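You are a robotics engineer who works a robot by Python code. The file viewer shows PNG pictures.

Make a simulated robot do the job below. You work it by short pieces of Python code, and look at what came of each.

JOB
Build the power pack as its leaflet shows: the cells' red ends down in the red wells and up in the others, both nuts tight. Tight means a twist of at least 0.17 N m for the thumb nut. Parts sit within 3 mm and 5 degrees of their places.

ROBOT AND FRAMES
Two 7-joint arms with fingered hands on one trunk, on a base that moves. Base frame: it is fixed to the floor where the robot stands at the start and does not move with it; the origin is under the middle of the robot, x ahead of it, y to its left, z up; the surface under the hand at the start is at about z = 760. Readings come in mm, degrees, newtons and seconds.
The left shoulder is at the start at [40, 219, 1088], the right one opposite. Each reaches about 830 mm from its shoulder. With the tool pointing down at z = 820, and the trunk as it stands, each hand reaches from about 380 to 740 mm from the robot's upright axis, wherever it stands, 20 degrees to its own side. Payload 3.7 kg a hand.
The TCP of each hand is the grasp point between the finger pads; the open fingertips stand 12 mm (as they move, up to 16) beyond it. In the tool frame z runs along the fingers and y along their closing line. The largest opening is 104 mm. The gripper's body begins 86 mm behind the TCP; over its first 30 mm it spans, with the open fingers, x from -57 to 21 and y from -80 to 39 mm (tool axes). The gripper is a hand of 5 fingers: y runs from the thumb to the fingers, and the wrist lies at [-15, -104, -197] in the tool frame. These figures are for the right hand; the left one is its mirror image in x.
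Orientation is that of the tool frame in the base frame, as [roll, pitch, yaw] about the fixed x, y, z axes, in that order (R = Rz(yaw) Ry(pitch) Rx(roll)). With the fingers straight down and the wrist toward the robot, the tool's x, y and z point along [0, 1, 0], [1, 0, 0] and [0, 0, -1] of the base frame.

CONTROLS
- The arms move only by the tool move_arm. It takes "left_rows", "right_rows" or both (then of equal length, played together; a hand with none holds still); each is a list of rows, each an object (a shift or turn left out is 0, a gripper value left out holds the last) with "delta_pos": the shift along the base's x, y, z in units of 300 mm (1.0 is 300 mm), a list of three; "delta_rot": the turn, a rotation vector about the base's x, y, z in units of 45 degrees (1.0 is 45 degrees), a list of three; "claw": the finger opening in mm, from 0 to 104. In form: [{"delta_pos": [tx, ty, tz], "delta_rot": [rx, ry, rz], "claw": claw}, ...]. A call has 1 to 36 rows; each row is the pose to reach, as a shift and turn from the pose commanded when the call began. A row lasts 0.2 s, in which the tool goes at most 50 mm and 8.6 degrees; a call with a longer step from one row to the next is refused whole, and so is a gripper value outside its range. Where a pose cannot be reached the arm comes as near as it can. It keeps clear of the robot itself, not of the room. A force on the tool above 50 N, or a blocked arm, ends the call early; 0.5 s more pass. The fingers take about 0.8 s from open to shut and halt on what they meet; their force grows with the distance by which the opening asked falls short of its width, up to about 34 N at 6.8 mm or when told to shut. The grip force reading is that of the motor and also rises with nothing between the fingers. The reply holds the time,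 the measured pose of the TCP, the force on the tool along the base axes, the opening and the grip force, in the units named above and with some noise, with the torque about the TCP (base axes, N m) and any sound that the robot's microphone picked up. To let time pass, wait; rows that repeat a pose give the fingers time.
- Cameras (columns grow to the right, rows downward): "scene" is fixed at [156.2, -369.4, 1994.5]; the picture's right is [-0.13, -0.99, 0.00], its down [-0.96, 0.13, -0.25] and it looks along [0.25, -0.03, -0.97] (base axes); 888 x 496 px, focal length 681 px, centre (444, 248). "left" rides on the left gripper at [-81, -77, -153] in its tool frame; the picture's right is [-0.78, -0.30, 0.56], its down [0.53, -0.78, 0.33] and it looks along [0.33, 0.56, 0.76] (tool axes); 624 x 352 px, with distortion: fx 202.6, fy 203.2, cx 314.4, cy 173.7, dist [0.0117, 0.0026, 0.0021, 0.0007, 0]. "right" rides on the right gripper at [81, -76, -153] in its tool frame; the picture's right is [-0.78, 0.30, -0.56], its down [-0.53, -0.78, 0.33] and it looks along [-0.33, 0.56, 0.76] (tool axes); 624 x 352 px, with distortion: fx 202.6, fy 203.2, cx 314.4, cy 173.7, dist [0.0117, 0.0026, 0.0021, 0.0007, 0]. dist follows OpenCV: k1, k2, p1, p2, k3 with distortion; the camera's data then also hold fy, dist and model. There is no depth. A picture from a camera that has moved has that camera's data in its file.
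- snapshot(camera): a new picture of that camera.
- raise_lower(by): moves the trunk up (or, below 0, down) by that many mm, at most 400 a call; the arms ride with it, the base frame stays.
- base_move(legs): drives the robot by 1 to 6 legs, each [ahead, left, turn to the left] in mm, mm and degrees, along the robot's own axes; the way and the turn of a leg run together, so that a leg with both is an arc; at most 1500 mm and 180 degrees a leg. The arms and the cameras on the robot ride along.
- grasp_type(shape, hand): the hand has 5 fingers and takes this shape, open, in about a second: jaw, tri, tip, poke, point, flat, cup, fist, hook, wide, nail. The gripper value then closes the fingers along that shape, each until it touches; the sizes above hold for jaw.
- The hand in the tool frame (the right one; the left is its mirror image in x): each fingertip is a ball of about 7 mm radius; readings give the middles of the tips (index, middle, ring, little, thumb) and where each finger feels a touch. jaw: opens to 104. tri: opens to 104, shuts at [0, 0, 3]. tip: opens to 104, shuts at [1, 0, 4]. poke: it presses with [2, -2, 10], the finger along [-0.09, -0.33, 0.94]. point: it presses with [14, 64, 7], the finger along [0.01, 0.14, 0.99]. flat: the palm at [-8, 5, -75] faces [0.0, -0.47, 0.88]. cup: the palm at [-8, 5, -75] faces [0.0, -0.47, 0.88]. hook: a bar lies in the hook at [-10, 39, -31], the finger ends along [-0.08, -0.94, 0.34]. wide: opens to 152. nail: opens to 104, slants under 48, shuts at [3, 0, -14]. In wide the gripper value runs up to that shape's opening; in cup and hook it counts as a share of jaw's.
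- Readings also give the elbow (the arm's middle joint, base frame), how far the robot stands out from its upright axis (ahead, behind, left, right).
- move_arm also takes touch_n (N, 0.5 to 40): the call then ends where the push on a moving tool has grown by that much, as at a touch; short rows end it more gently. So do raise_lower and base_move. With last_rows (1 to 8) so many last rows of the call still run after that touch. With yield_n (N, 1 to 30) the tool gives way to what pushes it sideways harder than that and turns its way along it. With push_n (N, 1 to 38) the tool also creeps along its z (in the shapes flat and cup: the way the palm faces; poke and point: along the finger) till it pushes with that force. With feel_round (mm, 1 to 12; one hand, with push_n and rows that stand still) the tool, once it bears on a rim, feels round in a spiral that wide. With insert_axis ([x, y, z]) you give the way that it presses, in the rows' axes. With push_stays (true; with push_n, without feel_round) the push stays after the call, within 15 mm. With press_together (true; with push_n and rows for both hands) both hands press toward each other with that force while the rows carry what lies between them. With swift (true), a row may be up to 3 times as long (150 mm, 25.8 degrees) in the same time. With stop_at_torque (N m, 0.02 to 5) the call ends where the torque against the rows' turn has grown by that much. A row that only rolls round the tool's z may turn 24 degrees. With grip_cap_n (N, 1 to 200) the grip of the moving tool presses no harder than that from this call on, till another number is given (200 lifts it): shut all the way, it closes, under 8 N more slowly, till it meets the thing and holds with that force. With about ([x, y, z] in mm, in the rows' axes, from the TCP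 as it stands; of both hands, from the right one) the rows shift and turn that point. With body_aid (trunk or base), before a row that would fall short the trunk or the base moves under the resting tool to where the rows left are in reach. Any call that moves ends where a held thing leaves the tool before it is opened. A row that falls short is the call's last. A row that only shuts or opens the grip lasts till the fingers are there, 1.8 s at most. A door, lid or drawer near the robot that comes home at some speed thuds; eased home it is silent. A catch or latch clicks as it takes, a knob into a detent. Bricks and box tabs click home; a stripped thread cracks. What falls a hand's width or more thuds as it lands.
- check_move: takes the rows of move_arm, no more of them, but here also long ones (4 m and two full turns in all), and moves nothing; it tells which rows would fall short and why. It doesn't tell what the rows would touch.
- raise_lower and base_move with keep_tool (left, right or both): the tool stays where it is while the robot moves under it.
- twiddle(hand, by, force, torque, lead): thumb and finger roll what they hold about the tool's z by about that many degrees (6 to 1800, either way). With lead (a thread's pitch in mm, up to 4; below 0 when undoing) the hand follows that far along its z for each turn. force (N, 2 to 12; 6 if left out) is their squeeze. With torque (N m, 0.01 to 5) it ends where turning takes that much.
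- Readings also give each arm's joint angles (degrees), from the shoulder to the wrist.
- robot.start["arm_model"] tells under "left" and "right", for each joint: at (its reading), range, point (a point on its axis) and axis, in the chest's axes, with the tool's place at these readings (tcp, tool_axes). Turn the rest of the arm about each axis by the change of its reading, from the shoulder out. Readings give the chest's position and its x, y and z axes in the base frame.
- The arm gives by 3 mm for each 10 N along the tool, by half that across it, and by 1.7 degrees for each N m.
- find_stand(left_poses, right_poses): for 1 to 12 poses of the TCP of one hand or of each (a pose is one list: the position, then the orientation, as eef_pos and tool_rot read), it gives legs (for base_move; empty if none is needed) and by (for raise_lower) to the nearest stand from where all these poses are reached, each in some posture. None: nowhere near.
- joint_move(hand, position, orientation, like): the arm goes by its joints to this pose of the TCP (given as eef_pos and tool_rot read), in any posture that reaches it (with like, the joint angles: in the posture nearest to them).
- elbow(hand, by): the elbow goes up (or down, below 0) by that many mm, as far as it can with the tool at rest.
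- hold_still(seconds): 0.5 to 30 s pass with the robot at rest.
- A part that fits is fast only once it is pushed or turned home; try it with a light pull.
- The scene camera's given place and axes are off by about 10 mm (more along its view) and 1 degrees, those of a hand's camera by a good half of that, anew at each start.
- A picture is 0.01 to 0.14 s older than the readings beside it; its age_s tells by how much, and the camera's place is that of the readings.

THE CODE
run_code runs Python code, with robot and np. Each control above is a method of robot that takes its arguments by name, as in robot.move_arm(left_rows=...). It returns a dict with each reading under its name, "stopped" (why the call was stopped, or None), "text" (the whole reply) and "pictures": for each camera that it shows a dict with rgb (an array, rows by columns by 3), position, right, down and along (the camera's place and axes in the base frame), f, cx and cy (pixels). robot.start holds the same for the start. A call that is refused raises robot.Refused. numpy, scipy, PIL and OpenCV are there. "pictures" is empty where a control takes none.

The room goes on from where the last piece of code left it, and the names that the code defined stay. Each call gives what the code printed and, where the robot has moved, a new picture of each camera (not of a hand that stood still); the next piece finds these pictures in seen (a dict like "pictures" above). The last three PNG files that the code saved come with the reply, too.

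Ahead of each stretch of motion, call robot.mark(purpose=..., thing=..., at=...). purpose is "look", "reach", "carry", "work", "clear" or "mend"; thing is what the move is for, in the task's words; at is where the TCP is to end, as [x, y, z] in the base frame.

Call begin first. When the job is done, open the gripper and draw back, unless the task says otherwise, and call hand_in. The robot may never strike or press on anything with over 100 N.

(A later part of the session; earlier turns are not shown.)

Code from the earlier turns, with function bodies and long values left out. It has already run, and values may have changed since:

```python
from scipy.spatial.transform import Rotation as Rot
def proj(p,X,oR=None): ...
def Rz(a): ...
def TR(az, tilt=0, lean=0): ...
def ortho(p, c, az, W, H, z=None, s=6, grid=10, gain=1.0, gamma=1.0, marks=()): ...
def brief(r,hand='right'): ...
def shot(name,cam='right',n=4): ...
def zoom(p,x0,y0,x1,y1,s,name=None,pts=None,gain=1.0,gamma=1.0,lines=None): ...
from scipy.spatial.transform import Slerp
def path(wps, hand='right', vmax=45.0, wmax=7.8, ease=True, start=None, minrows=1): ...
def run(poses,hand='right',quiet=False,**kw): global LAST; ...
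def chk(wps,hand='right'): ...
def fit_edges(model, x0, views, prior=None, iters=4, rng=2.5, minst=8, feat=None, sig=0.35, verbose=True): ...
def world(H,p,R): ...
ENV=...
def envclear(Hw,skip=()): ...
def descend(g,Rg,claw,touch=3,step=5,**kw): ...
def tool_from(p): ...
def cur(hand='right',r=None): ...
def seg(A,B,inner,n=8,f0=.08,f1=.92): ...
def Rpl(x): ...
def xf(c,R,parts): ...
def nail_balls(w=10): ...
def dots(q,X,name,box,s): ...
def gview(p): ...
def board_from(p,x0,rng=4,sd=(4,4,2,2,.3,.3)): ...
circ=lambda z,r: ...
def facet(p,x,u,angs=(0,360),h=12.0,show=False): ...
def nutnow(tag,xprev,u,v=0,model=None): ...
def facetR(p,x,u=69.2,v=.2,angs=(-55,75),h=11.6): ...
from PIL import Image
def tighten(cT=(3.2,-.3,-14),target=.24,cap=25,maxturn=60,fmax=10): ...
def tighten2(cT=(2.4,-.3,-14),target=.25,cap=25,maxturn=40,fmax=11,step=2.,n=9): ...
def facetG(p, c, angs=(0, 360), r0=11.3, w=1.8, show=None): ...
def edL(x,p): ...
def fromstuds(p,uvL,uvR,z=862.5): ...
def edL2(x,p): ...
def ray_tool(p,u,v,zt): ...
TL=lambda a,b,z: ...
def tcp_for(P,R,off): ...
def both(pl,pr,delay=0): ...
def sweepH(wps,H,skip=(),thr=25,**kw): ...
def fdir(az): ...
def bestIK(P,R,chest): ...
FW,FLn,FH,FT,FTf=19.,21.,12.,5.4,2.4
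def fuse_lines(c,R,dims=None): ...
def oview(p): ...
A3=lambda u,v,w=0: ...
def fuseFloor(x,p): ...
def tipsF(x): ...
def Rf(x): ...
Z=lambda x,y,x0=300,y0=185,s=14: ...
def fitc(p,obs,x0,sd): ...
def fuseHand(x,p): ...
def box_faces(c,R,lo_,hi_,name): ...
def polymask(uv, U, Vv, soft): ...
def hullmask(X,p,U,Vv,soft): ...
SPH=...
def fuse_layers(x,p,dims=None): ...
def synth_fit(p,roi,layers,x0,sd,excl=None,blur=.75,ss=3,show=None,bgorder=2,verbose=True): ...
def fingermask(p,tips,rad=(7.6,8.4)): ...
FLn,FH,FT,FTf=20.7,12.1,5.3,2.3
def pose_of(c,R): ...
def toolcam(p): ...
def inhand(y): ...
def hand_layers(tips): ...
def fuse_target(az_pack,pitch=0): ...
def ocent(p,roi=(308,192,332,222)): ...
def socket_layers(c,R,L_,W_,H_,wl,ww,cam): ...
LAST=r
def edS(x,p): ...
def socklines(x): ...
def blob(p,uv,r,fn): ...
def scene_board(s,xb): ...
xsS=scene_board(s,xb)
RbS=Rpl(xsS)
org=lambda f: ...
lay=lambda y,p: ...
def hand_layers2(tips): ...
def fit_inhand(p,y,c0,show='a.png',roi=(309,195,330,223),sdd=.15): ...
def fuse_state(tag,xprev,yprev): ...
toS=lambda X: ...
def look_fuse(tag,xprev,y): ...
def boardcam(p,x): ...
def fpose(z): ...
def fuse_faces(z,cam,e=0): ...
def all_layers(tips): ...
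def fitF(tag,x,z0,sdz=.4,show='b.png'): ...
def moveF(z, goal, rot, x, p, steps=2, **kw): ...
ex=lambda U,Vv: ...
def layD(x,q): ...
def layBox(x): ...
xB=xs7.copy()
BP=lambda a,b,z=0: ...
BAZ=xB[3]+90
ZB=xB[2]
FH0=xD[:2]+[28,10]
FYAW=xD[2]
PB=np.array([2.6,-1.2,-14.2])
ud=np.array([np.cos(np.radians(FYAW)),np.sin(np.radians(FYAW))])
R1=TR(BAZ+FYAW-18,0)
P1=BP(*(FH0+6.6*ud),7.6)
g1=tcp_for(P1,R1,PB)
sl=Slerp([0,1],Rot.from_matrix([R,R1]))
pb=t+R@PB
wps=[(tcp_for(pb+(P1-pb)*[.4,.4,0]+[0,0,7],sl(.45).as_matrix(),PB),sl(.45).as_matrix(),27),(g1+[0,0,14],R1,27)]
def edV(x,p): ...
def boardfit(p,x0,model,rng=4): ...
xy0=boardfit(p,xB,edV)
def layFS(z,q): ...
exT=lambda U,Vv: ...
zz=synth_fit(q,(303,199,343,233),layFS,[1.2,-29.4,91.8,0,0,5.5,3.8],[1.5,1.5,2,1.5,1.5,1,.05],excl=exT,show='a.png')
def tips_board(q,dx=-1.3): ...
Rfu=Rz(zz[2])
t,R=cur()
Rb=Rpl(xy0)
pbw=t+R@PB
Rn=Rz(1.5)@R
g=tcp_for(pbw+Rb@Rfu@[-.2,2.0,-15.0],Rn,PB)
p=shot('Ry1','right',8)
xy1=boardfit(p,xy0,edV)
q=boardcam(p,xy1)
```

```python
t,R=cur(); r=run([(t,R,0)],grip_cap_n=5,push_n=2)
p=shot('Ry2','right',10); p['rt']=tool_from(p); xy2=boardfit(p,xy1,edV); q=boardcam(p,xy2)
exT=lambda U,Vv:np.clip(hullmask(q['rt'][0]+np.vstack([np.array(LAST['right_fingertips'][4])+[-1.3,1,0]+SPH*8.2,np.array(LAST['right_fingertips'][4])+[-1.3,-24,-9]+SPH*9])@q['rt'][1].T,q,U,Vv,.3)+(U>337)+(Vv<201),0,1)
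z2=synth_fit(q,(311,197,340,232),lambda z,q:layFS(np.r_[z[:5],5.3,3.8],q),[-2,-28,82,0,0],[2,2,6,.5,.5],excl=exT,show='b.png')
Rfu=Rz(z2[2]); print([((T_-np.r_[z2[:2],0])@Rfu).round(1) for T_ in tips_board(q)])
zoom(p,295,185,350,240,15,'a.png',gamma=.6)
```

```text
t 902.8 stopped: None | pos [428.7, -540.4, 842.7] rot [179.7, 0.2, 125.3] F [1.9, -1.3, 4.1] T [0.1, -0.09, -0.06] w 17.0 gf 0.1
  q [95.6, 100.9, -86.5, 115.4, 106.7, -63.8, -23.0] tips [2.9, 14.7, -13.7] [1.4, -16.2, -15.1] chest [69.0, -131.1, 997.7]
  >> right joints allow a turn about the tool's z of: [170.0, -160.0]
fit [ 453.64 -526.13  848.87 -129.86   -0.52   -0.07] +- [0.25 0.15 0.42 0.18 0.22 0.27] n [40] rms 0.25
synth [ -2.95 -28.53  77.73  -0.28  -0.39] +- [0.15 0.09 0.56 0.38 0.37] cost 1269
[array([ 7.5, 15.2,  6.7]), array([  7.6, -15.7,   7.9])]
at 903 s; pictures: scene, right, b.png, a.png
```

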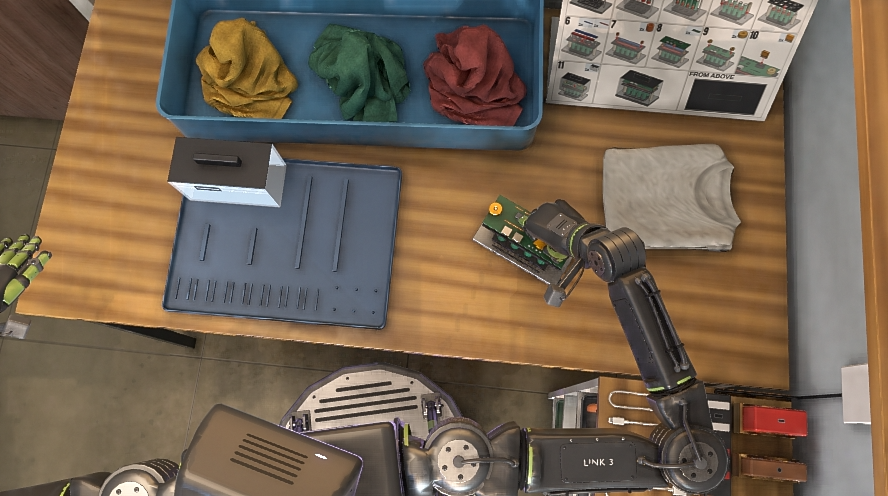

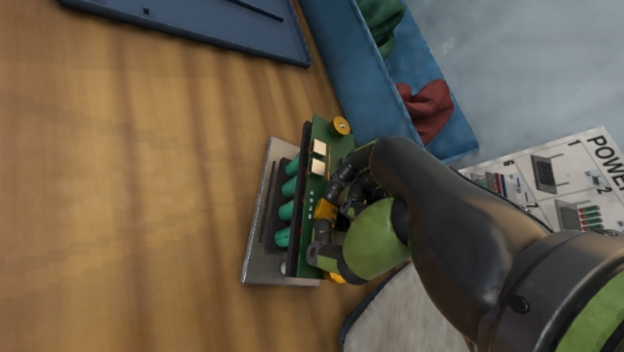

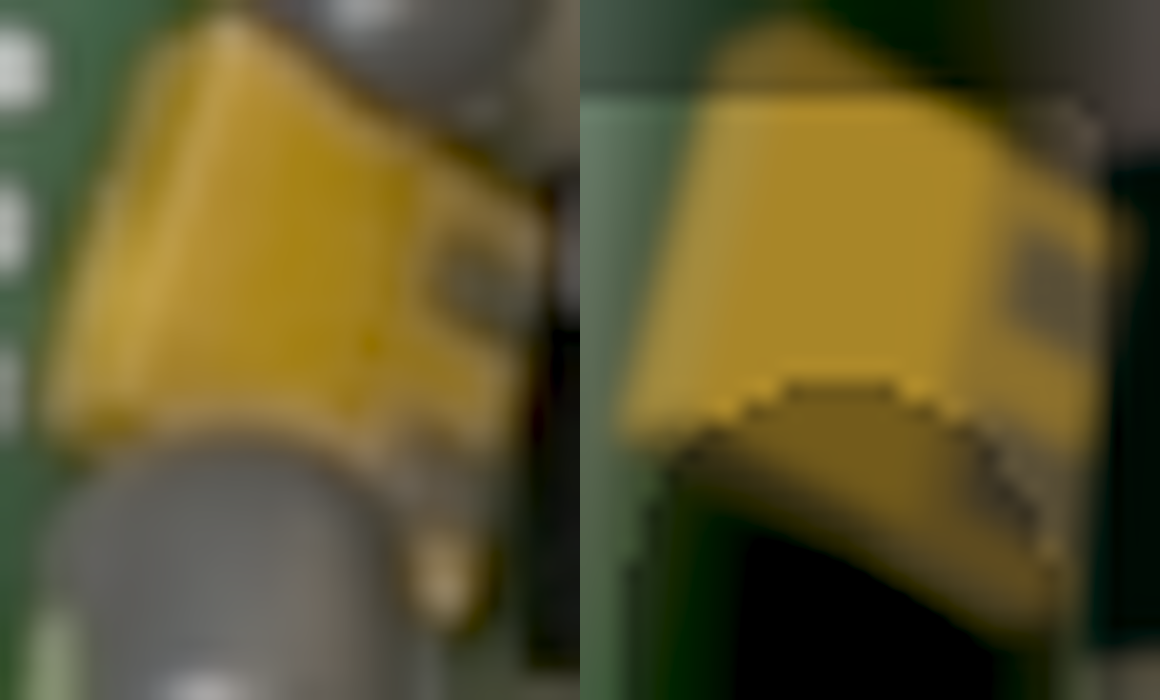

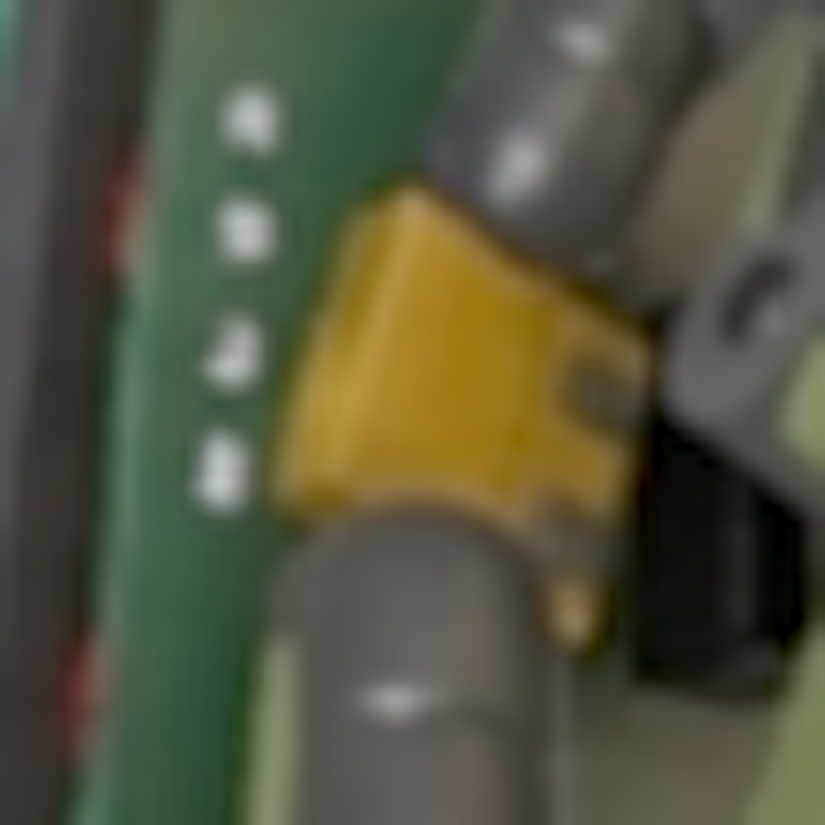

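```python
t,R=cur(); r=run([(t,R,0)]*4,grip_cap_n=5,push_n=1)
p=shot('Ry3','right',6); p['rt']=tool_from(p); zoom(p,295,185,350,240,15,'a.png',gamma=.6)
```

```text
t 904.1 stopped: None | pos [428.9, -539.8, 844.8] rot [179.8, 0.1, 125.3] F [0.5, -0.9, 1.1] T [0.0, 0.02, 0.01] w 2.8 gf 4.8
  q [95.7, 100.8, -86.2, 115.4, 106.8, -64.2, -22.9] tips [4.4, 3.2, -15.4] [3.0, -12.9, -16.3] chest [68.9, -131.2, 997.7]
  >> left_mean force: [-0.1, -0.09, 0.03]
  >> right_mean force: [0.27, -0.16, 2.31]
  >> right_touch: [[4.6, 0.9, -8.8], -, -, -, [5.5, -8.6, -8.7]]
  >> right joints allow a turn about the tool's z of: [170.0, -160.0]
at 904 s; pictures: scene, right, a.png
```

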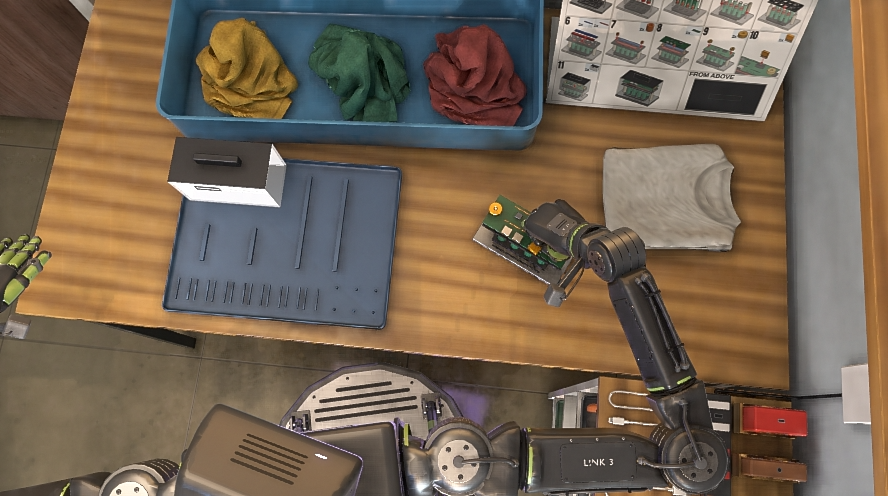

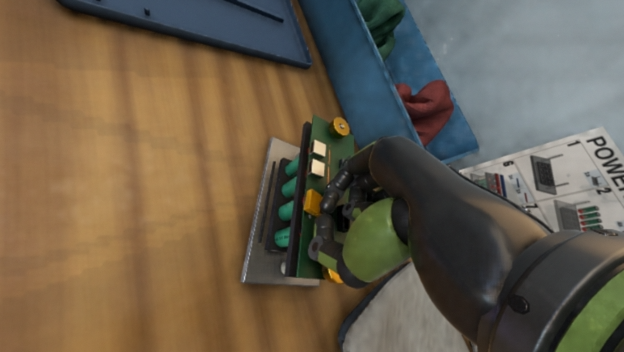

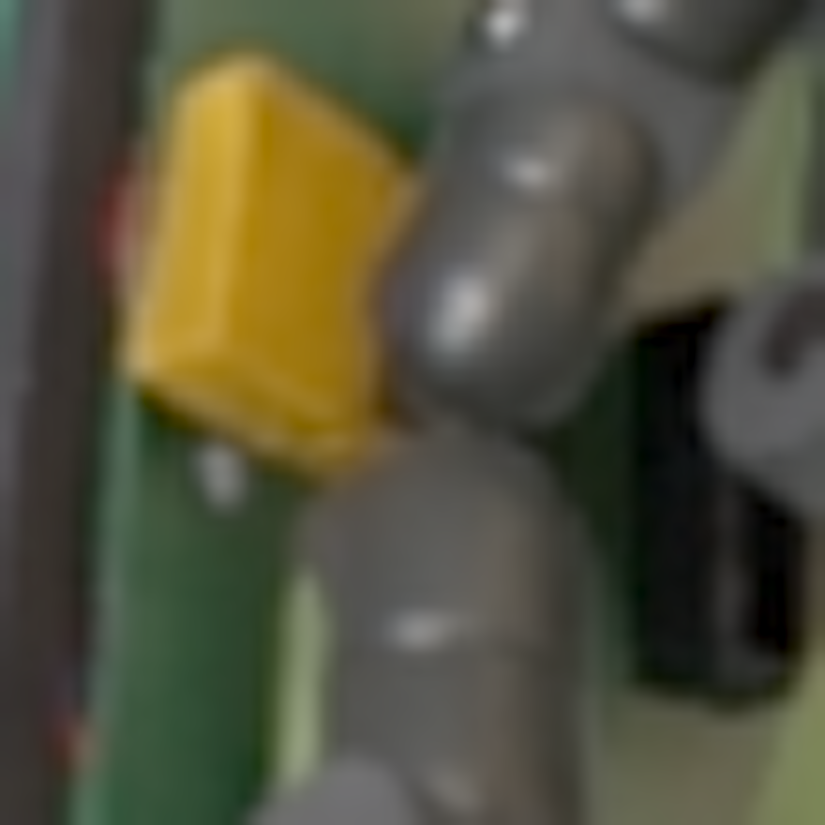

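```python
p=shot('Ry3','right',14); p['rt']=tool_from(p); xy3=boardfit(p,xy2,lambda x,p:tuple(a[np.r_[0:7,16:38]] for a in edV(x,p))); q=boardcam(p,xy3); s=shot('Sy3','scene',12)
Zp=lambda x,y:Z(x,y,295,185,15)
obs=[([0,9.5,-2.7],Zp(182,85)),([0,9.5,2.7],Zp(262,58)),([0,-9.5,-2.7],Zp(128,372)),([0,-9.5,2.7],Zp(215,360)),([12,9.5,2.7],Zp(418,178))]
xq=fitc(q,obs,np.array([-8,-36,8,70,20,0.]),[5,5,4,15,20,15])
def layH(z,q):
    t,R=q['rt']; tp=LAST['right_fingertips']; ix=np.array(tp[0])+[-2.4,-.5,0]; th=np.array(tp[4])+[-1.4,1.2,0]
    return fuse_layers(z,q)+[(t+np.vstack([ix+SPH*6.6,ix+[0,13,-8]+SPH*7])@R.T,'ix'),(t+np.vstack([th+SPH*7.3,th+[0,-24,-9]+SPH*8])@R.T,'th')]
exq=lambda U,Vv:((U-303.5)+(Vv-200)*.09<0)*1.
xq2=synth_fit(q,(301,186,326,220),layH,xq,[2,2,2,6,6,6],excl=exq,show='b.png')
print('head end on board',xq2[:3]+[28,10,0]); Rq=Rf(xq2)
for nm,v in [('foot-index-bot',[FLn,9.5,-1.9]),('foot-thumb-bot',[FLn,-9.5,-1.9]),('sh-idx-bot',[12,9.5,-2.7]),('sh-th-bot',[12,-9.5,-2.7]),('end-idx-bot',[0,9.5,-2.7]),('end-th-bot',[0,-9.5,-2.7]),('com',[9.7,0,0])]: print(nm,(xq2[:3]+Rq@v+[28,10,0]).round(1))
print('tips',[(T_+[28,10,0]).round(1) for T_ in tips_board(q)])
ortho(s,xsS[:3]+RbS@[20,-15,5],xsS[3]+90,70,60,s=14,grid=10,gamma=.8).save('a.png')
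```

```text
fit [ 453.31 -526.86  849.66 -129.95   -0.6    -0.05] +- [0.26 0.16 0.45 0.18 0.23 0.29] n [29] rms 0.15
fit [ -4.6 -44.2  12.9  76.1  11.1  -9.6] +- [1.  1.5 2.5 1.1 2.2 1.7] res [ 0.9  0.3  0.3  0.   0.3  0.6 -0.5 -0.5 -0.9 -0.4]
synth [ -5.16 -43.49  11.59  82.07  19.91  -5.23] +- [0.25 0.38 0.62 0.68 0.74 0.81] cost 1831
head end on board [ 22.84 -33.49  11.59]
foot-index-bot [ 16.2 -13.9   1.9]
foot-thumb-bot [ 35.  -15.9   3.6]
sh-idx-bot [ 15.1 -22.2   4.2]
sh-th-bot [ 33.9 -24.3   5.8]
end-idx-bot [ 13.5 -33.4   8.2]
end-th-bot [ 32.4 -35.4   9.9]
com [ 24.1 -24.5   8.3]
tips [array([ 22.5, -12.8,   9.5]), array([ 38.4, -15.5,  10.3])]
at 904 s; pictures: b.png, a.png
```

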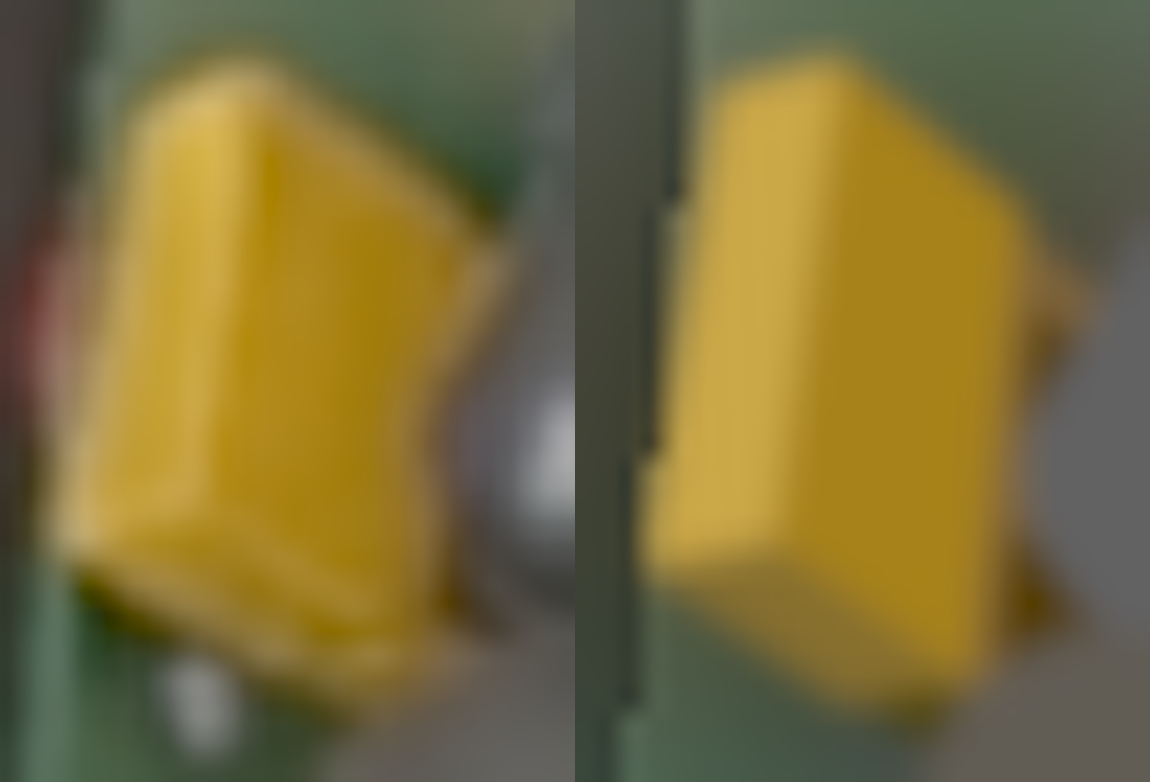

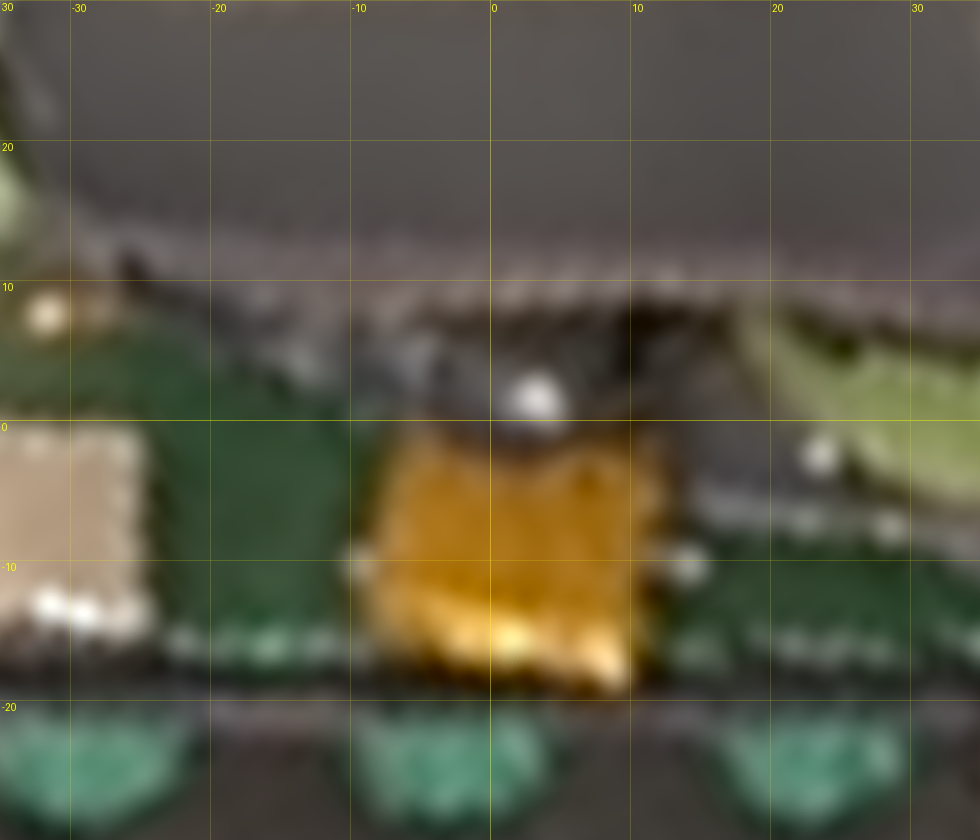

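```python
t,R=cur(); robot.mark(purpose='mend',thing='fuse',at=(t+[0,0,6]).round(0).tolist())
r=run([(t,R,8),(t+[0,0,.8],R,8),(t+[0,0,2],R,8),(t+[0,0,4],R,8),(t+[0,0,6],R,8)])
p=shot('Ry4','right',12); p['rt']=tool_from(p); s=shot('Sy4','scene',12)
zoom(p,290,180,345,235,15,'a.png',gamma=.6); ortho(s,xsS[:3]+RbS@[20,-15,5],xsS[3]+90,70,60,s=14,grid=10,gamma=.8).save('b.png')
```

```text
t 905.8 stopped: None | pos [428.2, -540.6, 849.8] rot [179.8, 0.2, 125.3] F [-0.6, 0.3, -0.2] T [-0.01, -0.02, 0.0] w 10.1 gf 0.1
  q [96.0, 100.7, -85.4, 115.4, 107.0, -65.2, -22.6] tips [3.0, 12.2, -14.7] [3.0, -12.3, -15.4] chest [69.0, -131.3, 997.7]
  >> right joints allow a turn about the tool's z of: [170.0, -160.0]
at 906 s; pictures: scene, right, a.png, b.png
```

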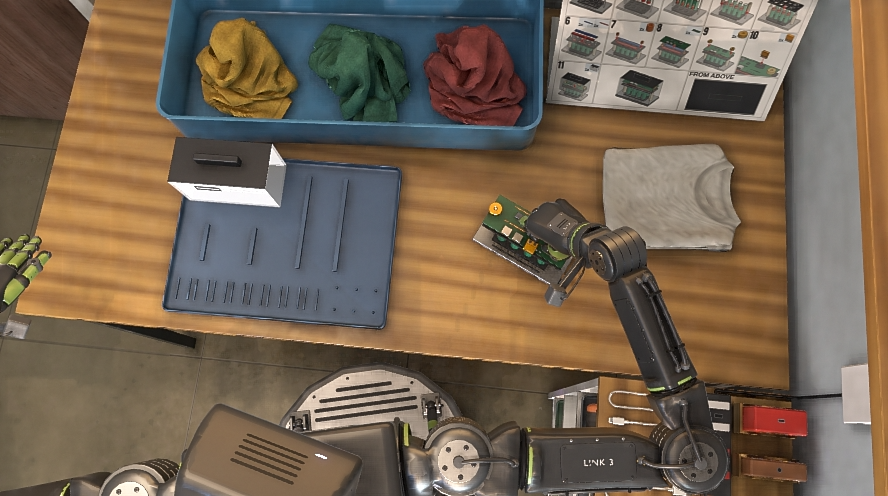

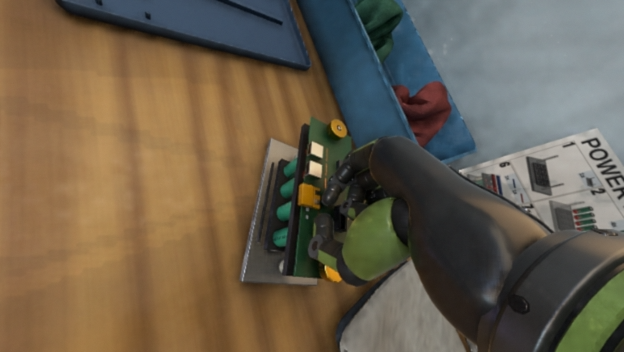

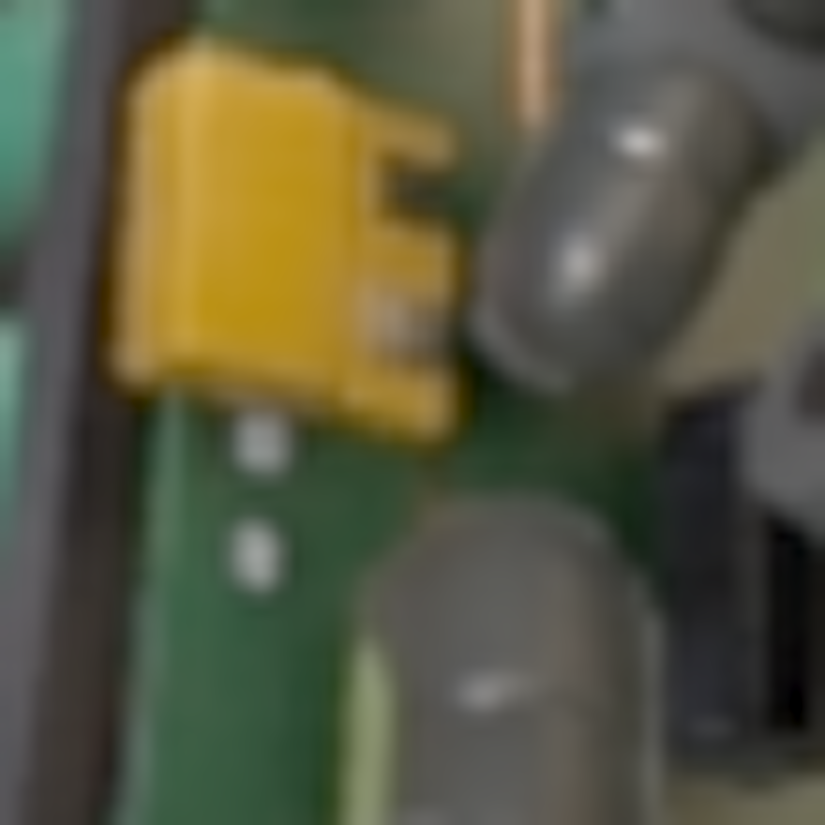

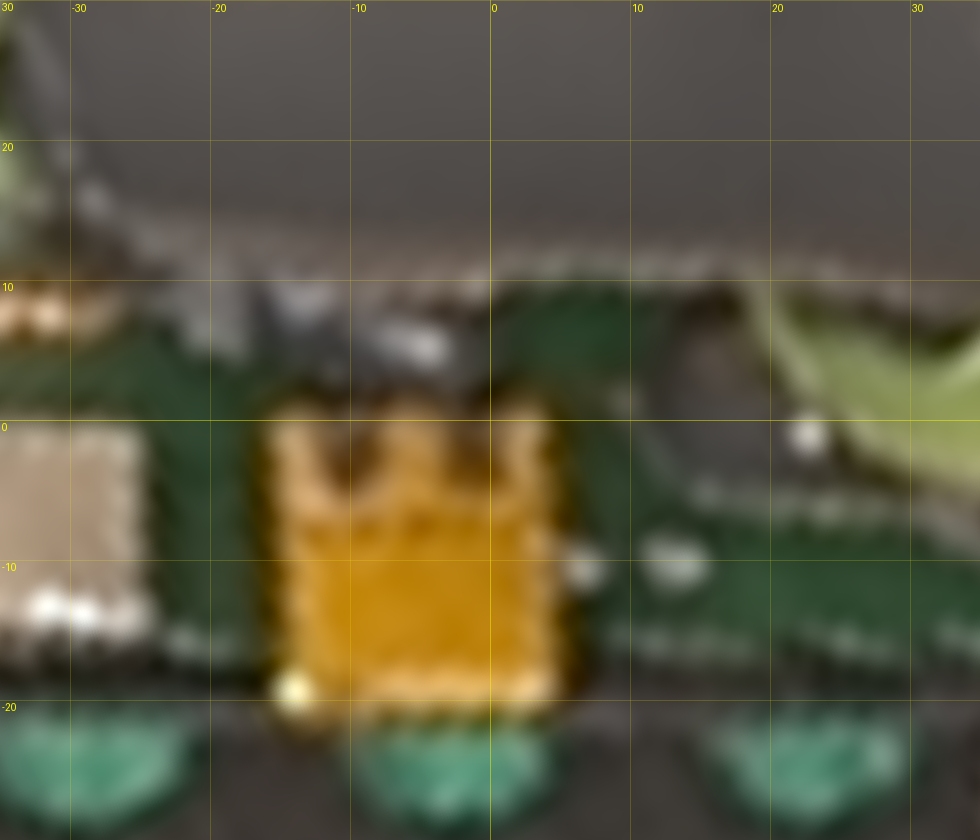

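```python
xy4=boardfit(p,xy3,lambda x,p:tuple(a[np.r_[0:7,15:38]] for a in edV(x,p))); q=boardcam(p,xy4)
z4=synth_fit(q,(295,180,321,212),lambda z,q:fuse_layers(np.r_[z[0],z[1],2.7,z[2],0,0],q),[-13.5,-44.5,92],[2,2,3],excl=lambda U,Vv:(U<297.3)*1.,show='a.png')
Rfu=Rz(z4[2]); tb=tips_board(q); print([((T_-np.r_[z4[:2],0])@Rfu).round(1) for T_ in tb])
Rb=Rpl(xy4); t,R=cur(); d=Rb@(np.r_[z4[:2],0]+Rfu@[8.3,2.5,0]-tb[0]*[1,1,0]); print(d, tb[0][2])
g=t+d+[0,0,17.0-tb[0][2]]
robot.mark(purpose='mend',thing='fuse',at=(g-[0,0,4]).round(0).tolist())
r=run([(t+d*.35+[0,0,17.5-tb[0][2]],R,8),(t+d*.85+[0,0,17.5-tb[0][2]],R,8),(g,R,8)],quiet=True)
p=shot('Ry5','right',8); p['rt']=tool_from(p); xy5=boardfit(p,xy4,lambda x,p:tuple(a[np.r_[0:7,18:38]] for a in edV(x,p))); q=boardcam(p,xy5)
print([((T_-np.r_[z4[:2],0])@Rfu).round(1) for T_ in tips_board(q)]); zoom(p,290,180,345,235,15,'b.png',gamma=.6)
```

```text
fit [ 453.13 -526.99  850.34 -129.91   -0.54   -0.05] +- [0.26 0.15 0.46 0.18 0.24 0.29] n [30] rms 0.18
synth [-13.12 -44.65  92.71] +- [0.09 0.07 0.38] cost 2137
[array([25.4, -1.1, 13.7]), array([ 18. , -24.5,  14.2])]
[-11.43  13.2    0.16] 13.67154397147755
fit [ 453.31 -525.6   850.9  -129.99   -0.61   -0.03] +- [0.29 0.19 0.46 0.21 0.27 0.29] n [23] rms 0.19
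[array([ 9.1,  3.8, 16.8]), array([  1.8, -19.6,  17.4])]
at 907 s; pictures: scene, right, a.png, b.png
```

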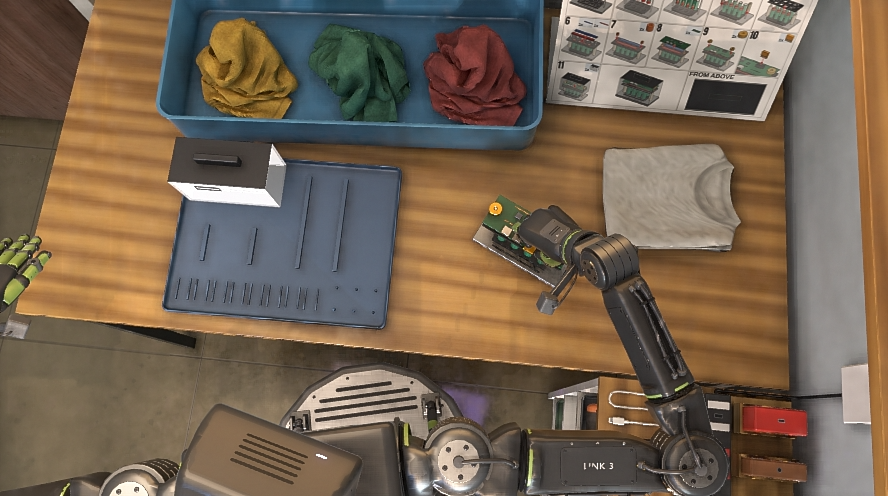

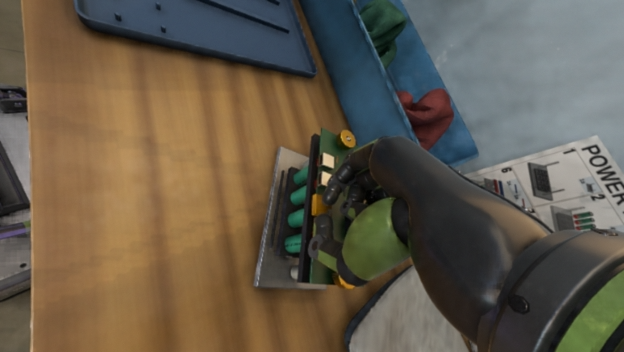

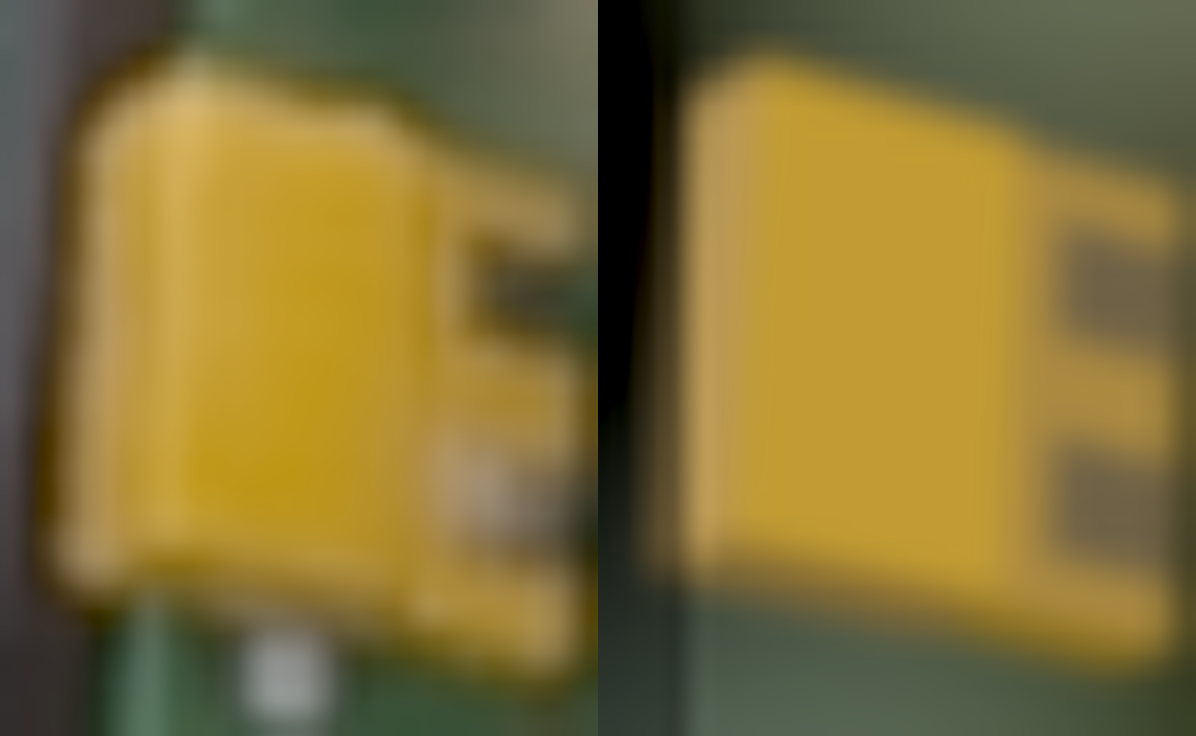

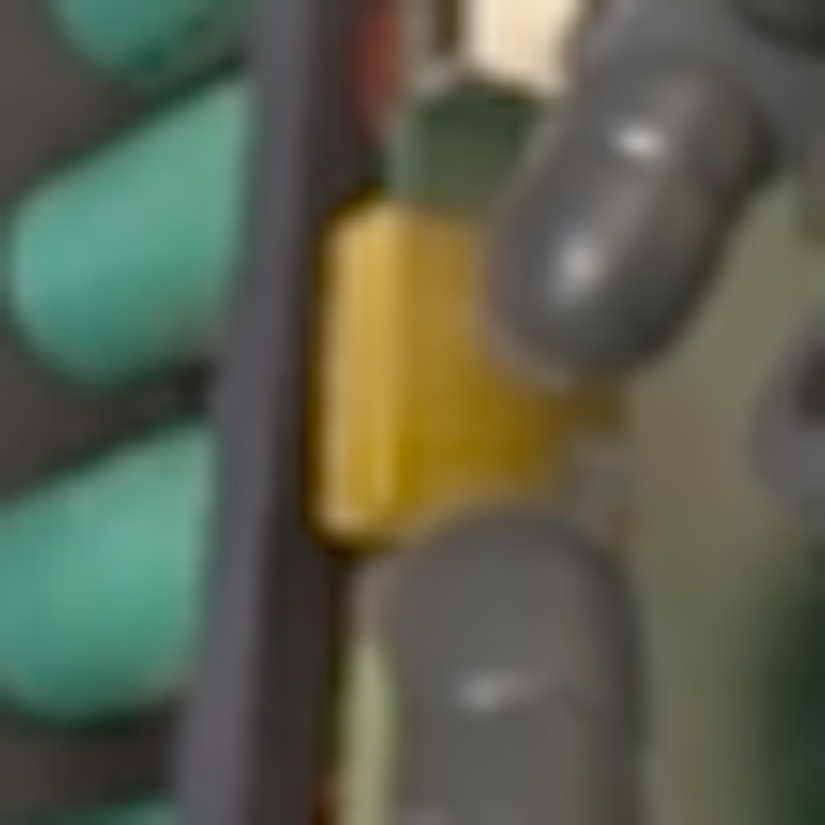

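```python
t,R=cur(); r=descend(t+[0,0,-6.5],R,8,touch=1.2,step=1.6)
if r['stopped']:
    t,R=cur(); Rb=Rpl(xy5); e=Rb@[14.5,15.5,0]
    r=run([(t,R,8)]+[(t+Rb@[14.5*f**1.3,15.5*f,0],R,8) for f in (.1,.25,.42,.6,.76,.9,1)],push_n=2.2)
p=shot('Ry6','right',8); p['rt']=tool_from(p); xy6=boardfit(p,xy5,edV); q=boardcam(p,xy6)
print([(T_+[28,10,0]).round(1) for T_ in tips_board(q)]); zoom(p,295,180,350,235,15,'b.png',gamma=.6)
s=shot('Sy6','scene',8); ortho(s,xsS[:3]+RbS@[20,-15,5],xsS[3]+90,70,60,s=12,grid=10,gamma=.8).save('a.png')
```

```text
t 908.2 stopped: stopped in row 5 (right hand): the force on the tool changed by as much as was asked; the commanded pose now lies on the row's line, as far along as the tool got | pos [417.4, -526.3, 850.1] rot [179.8, 0.1, 125.3] F [0.3, -0.4, 1.0] T [0.05, 0.0, -0.03] w 10.2 gf 0.0
  q [95.6, 102.2, -84.8, 119.2, 106.2, -64.6, -20.0] tips [4.0, 12.0, -13.8] [3.0, -12.3, -15.4] chest [68.9, -131.2, 997.7]
  >> right_touch: [[6.7, 15.5, -6.9], -, -, -, -]
  >> right joints allow a turn about the tool's z of: [100.0, -170.0]
  >> stopped in row 5 (right hand): the force on the tool changed by as much as was asked; the commanded pose now lies on the row's line, as far along as the tool got
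t 910.1 stopped: None | pos [419.3, -548.4, 850.8] rot [179.7, 0.2, 125.3] F [0.8, 0.7, 3.2] T [0.03, -0.01, 0.02] w 8.4 gf 0.0
  q [95.3, 102.5, -84.7, 115.3, 108.1, -65.5, -24.5] tips [3.5, 12.3, -13.0] [3.0, -12.3, -15.4] chest [68.8, -131.0, 997.7]
  >> right_touch: [[6.1, 10.4, -7.2], -, -, -, -]
  >> right joints allow a turn about the tool's z of: [110.0, -160.0]
fit [ 453.58 -526.42  850.92 -129.89   -0.53   -0.31] +- [0.31 0.14 0.46 0.18 0.23 0.27] n [43] rms 0.27
[array([ 24.7, -11. ,  11.3]), array([ 48.6, -16.8,  13.3])]
at 910 s; pictures: scene, right, b.png, a.png
```

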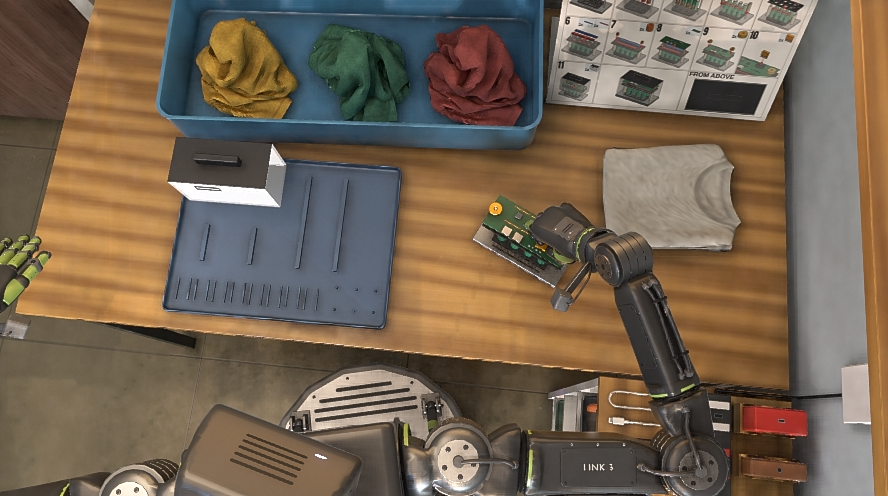

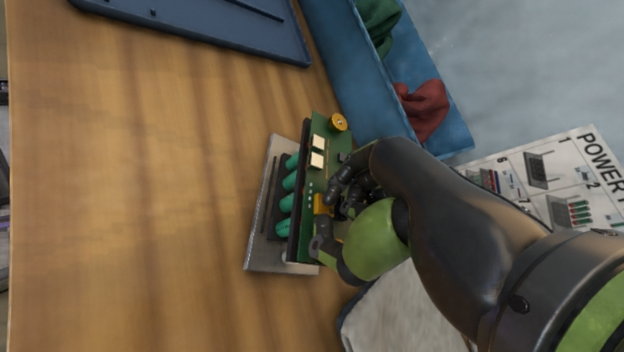

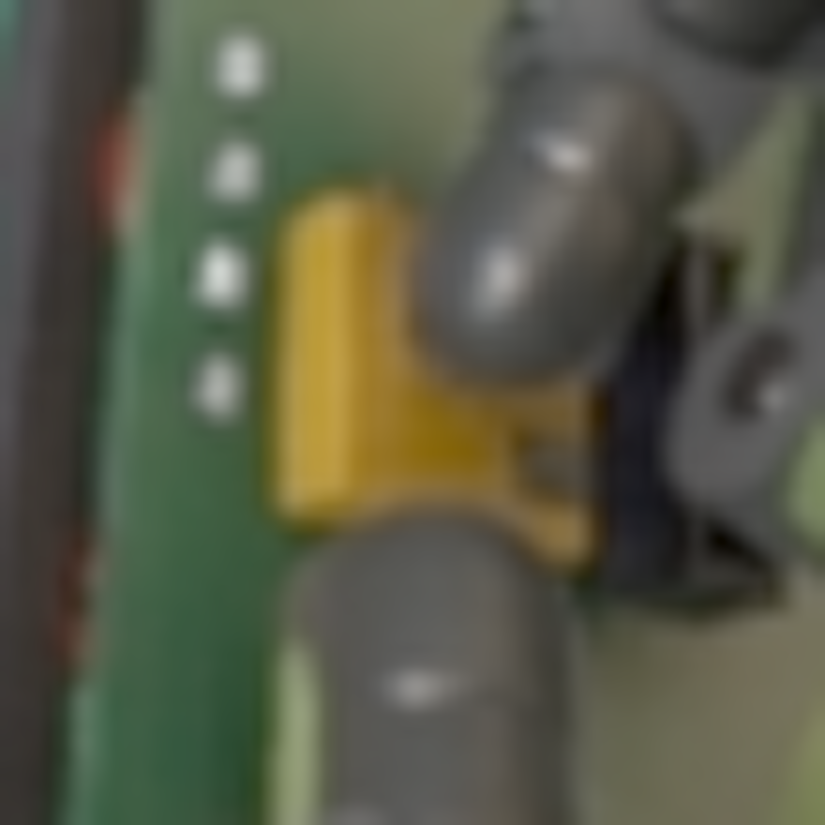

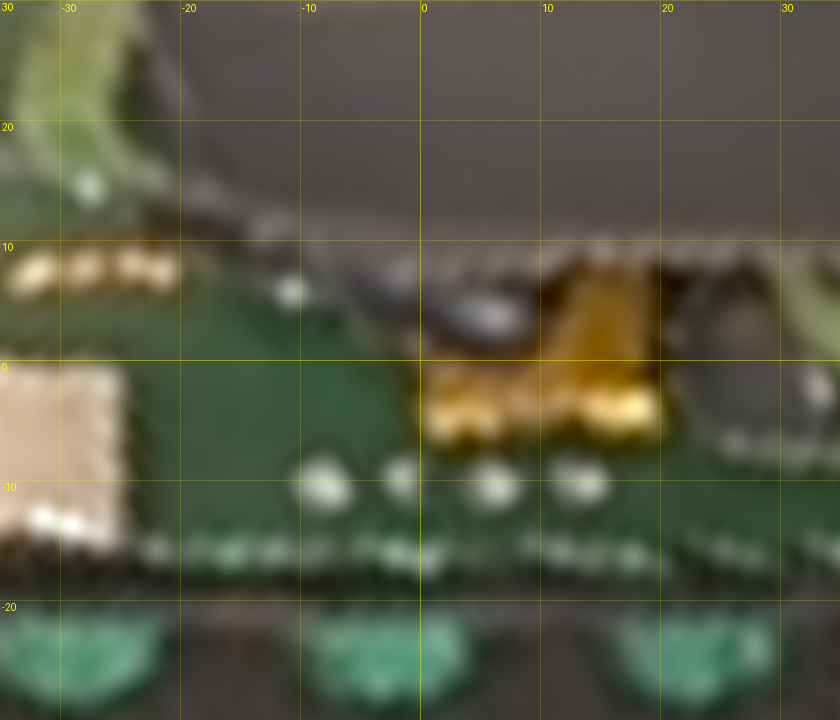

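```python
def fit_flat(p,x,z0,show='a.png'):
    q=boardcam(p,x); t,R=q['rt']; tp=LAST['right_fingertips']; ix=np.array(tp[0])+[-2.2,-.5,0]; th=np.array(tp[4])+[-1.4,1.2,0]
    def L(z,q):
        cam=np.array(q['position']); return socket_layers(np.array([z[3],z[4],0]),np.eye(3),24,9,9,2,2,cam)+fuse_layers(np.r_[z[0],z[1],2.7,z[2],0,0],q)+[(t+np.vstack([ix+SPH*6.8,ix+[0,13,-8]+SPH*7.2])@R.T,'ix'),(t+np.vstack([th+SPH*7.5,th+[0,-24,-9]+SPH*8])@R.T,'th')]
    uv=proj(q,np.vstack(fuse_lines(np.r_[z0[:2],2.7],Rz(z0[2])))); roi=(int(uv[:,0].min())-2,int(uv[:,1].min())-3,int(uv[:,0].max())+4,int(uv[:,1].max())+3)
    z=synth_fit(q,roi,L,np.r_[z0[:3],0,0],[2,2,5,.5,.5],show=show); print('tips in fuse frame',[((T_-np.r_[z[:2],0])@Rz(z[2])).round(1) for T_ in tips_board(q)]); return z,q
z6,q=fit_flat(p,xy6,[1.7,-30,93])
Rb=Rpl(xy6); t,R=cur(); Rfu=Rz(z6[2]); tq,Rq_=q['rt']; mid=tq+Rq_@np.array([1.2,-.3,-14.2])
d=Rb@((np.r_[z6[:2],0]+Rfu@[7.6,2.2,0]-mid)*[1,1,0]); print(d)
robot.mark(purpose='mend',thing='fuse',at=(t+d-[0,0,7]).round(0).tolist())
r=run([(t+[0,0,3.5],R,8),(t+d*.6+[0,0,4],R,28),(t+d+[0,0,3],R,28),(t+d+[0,0,2],R,28)],quiet=True)
p=shot('Ry7','right',8); p['rt']=tool_from(p); xy7=boardfit(p,xy6,edV); z7,q=fit_flat(p,xy7,z6,'b.png'); brief(LAST)
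```

```text
synth [  2.03 -28.75  91.47  -0.13  -0.31] +- [0.1  0.05 0.4  0.21 0.4 ] cost 2984
tips in fuse frame [array([ 7.9,  5.1, 11.3]), array([  1.5, -18.7,  13.3])]
[ 7.67  6.01 -0.07]
fit [ 454.56 -526.49  850.89 -129.73   -0.52   -0.38] +- [0.26 0.14 0.42 0.18 0.22 0.27] n [43] rms 0.26
synth [  2.18 -28.74  92.51   0.45  -0.03] +- [0.11 0.06 0.48 0.19 0.19] cost 1995
tips in fuse frame [array([14.2, 21.3, 13.5]), array([  2. , -19.6,  13.6])]
t 911.4 stopped: None | pos [427.5, -542.2, 850.4] rot [179.8, 0.1, 125.3] F [-0.1, 0.8, 0.4] T [0.0, -0.04, 0.0] w 28.2 gf 0.1
  q [94.9, 100.8, -84.4, 115.1, 107.4, -65.2, -23.0] tips [2.3, 20.8, -14.2] [1.6, -21.9, -14.8] chest [69.0, -131.3, 997.7]
  >> right joints allow a turn about the tool's z of: [170.0, -160.0]
at 911 s; pictures: scene, right, a.png, b.png
```

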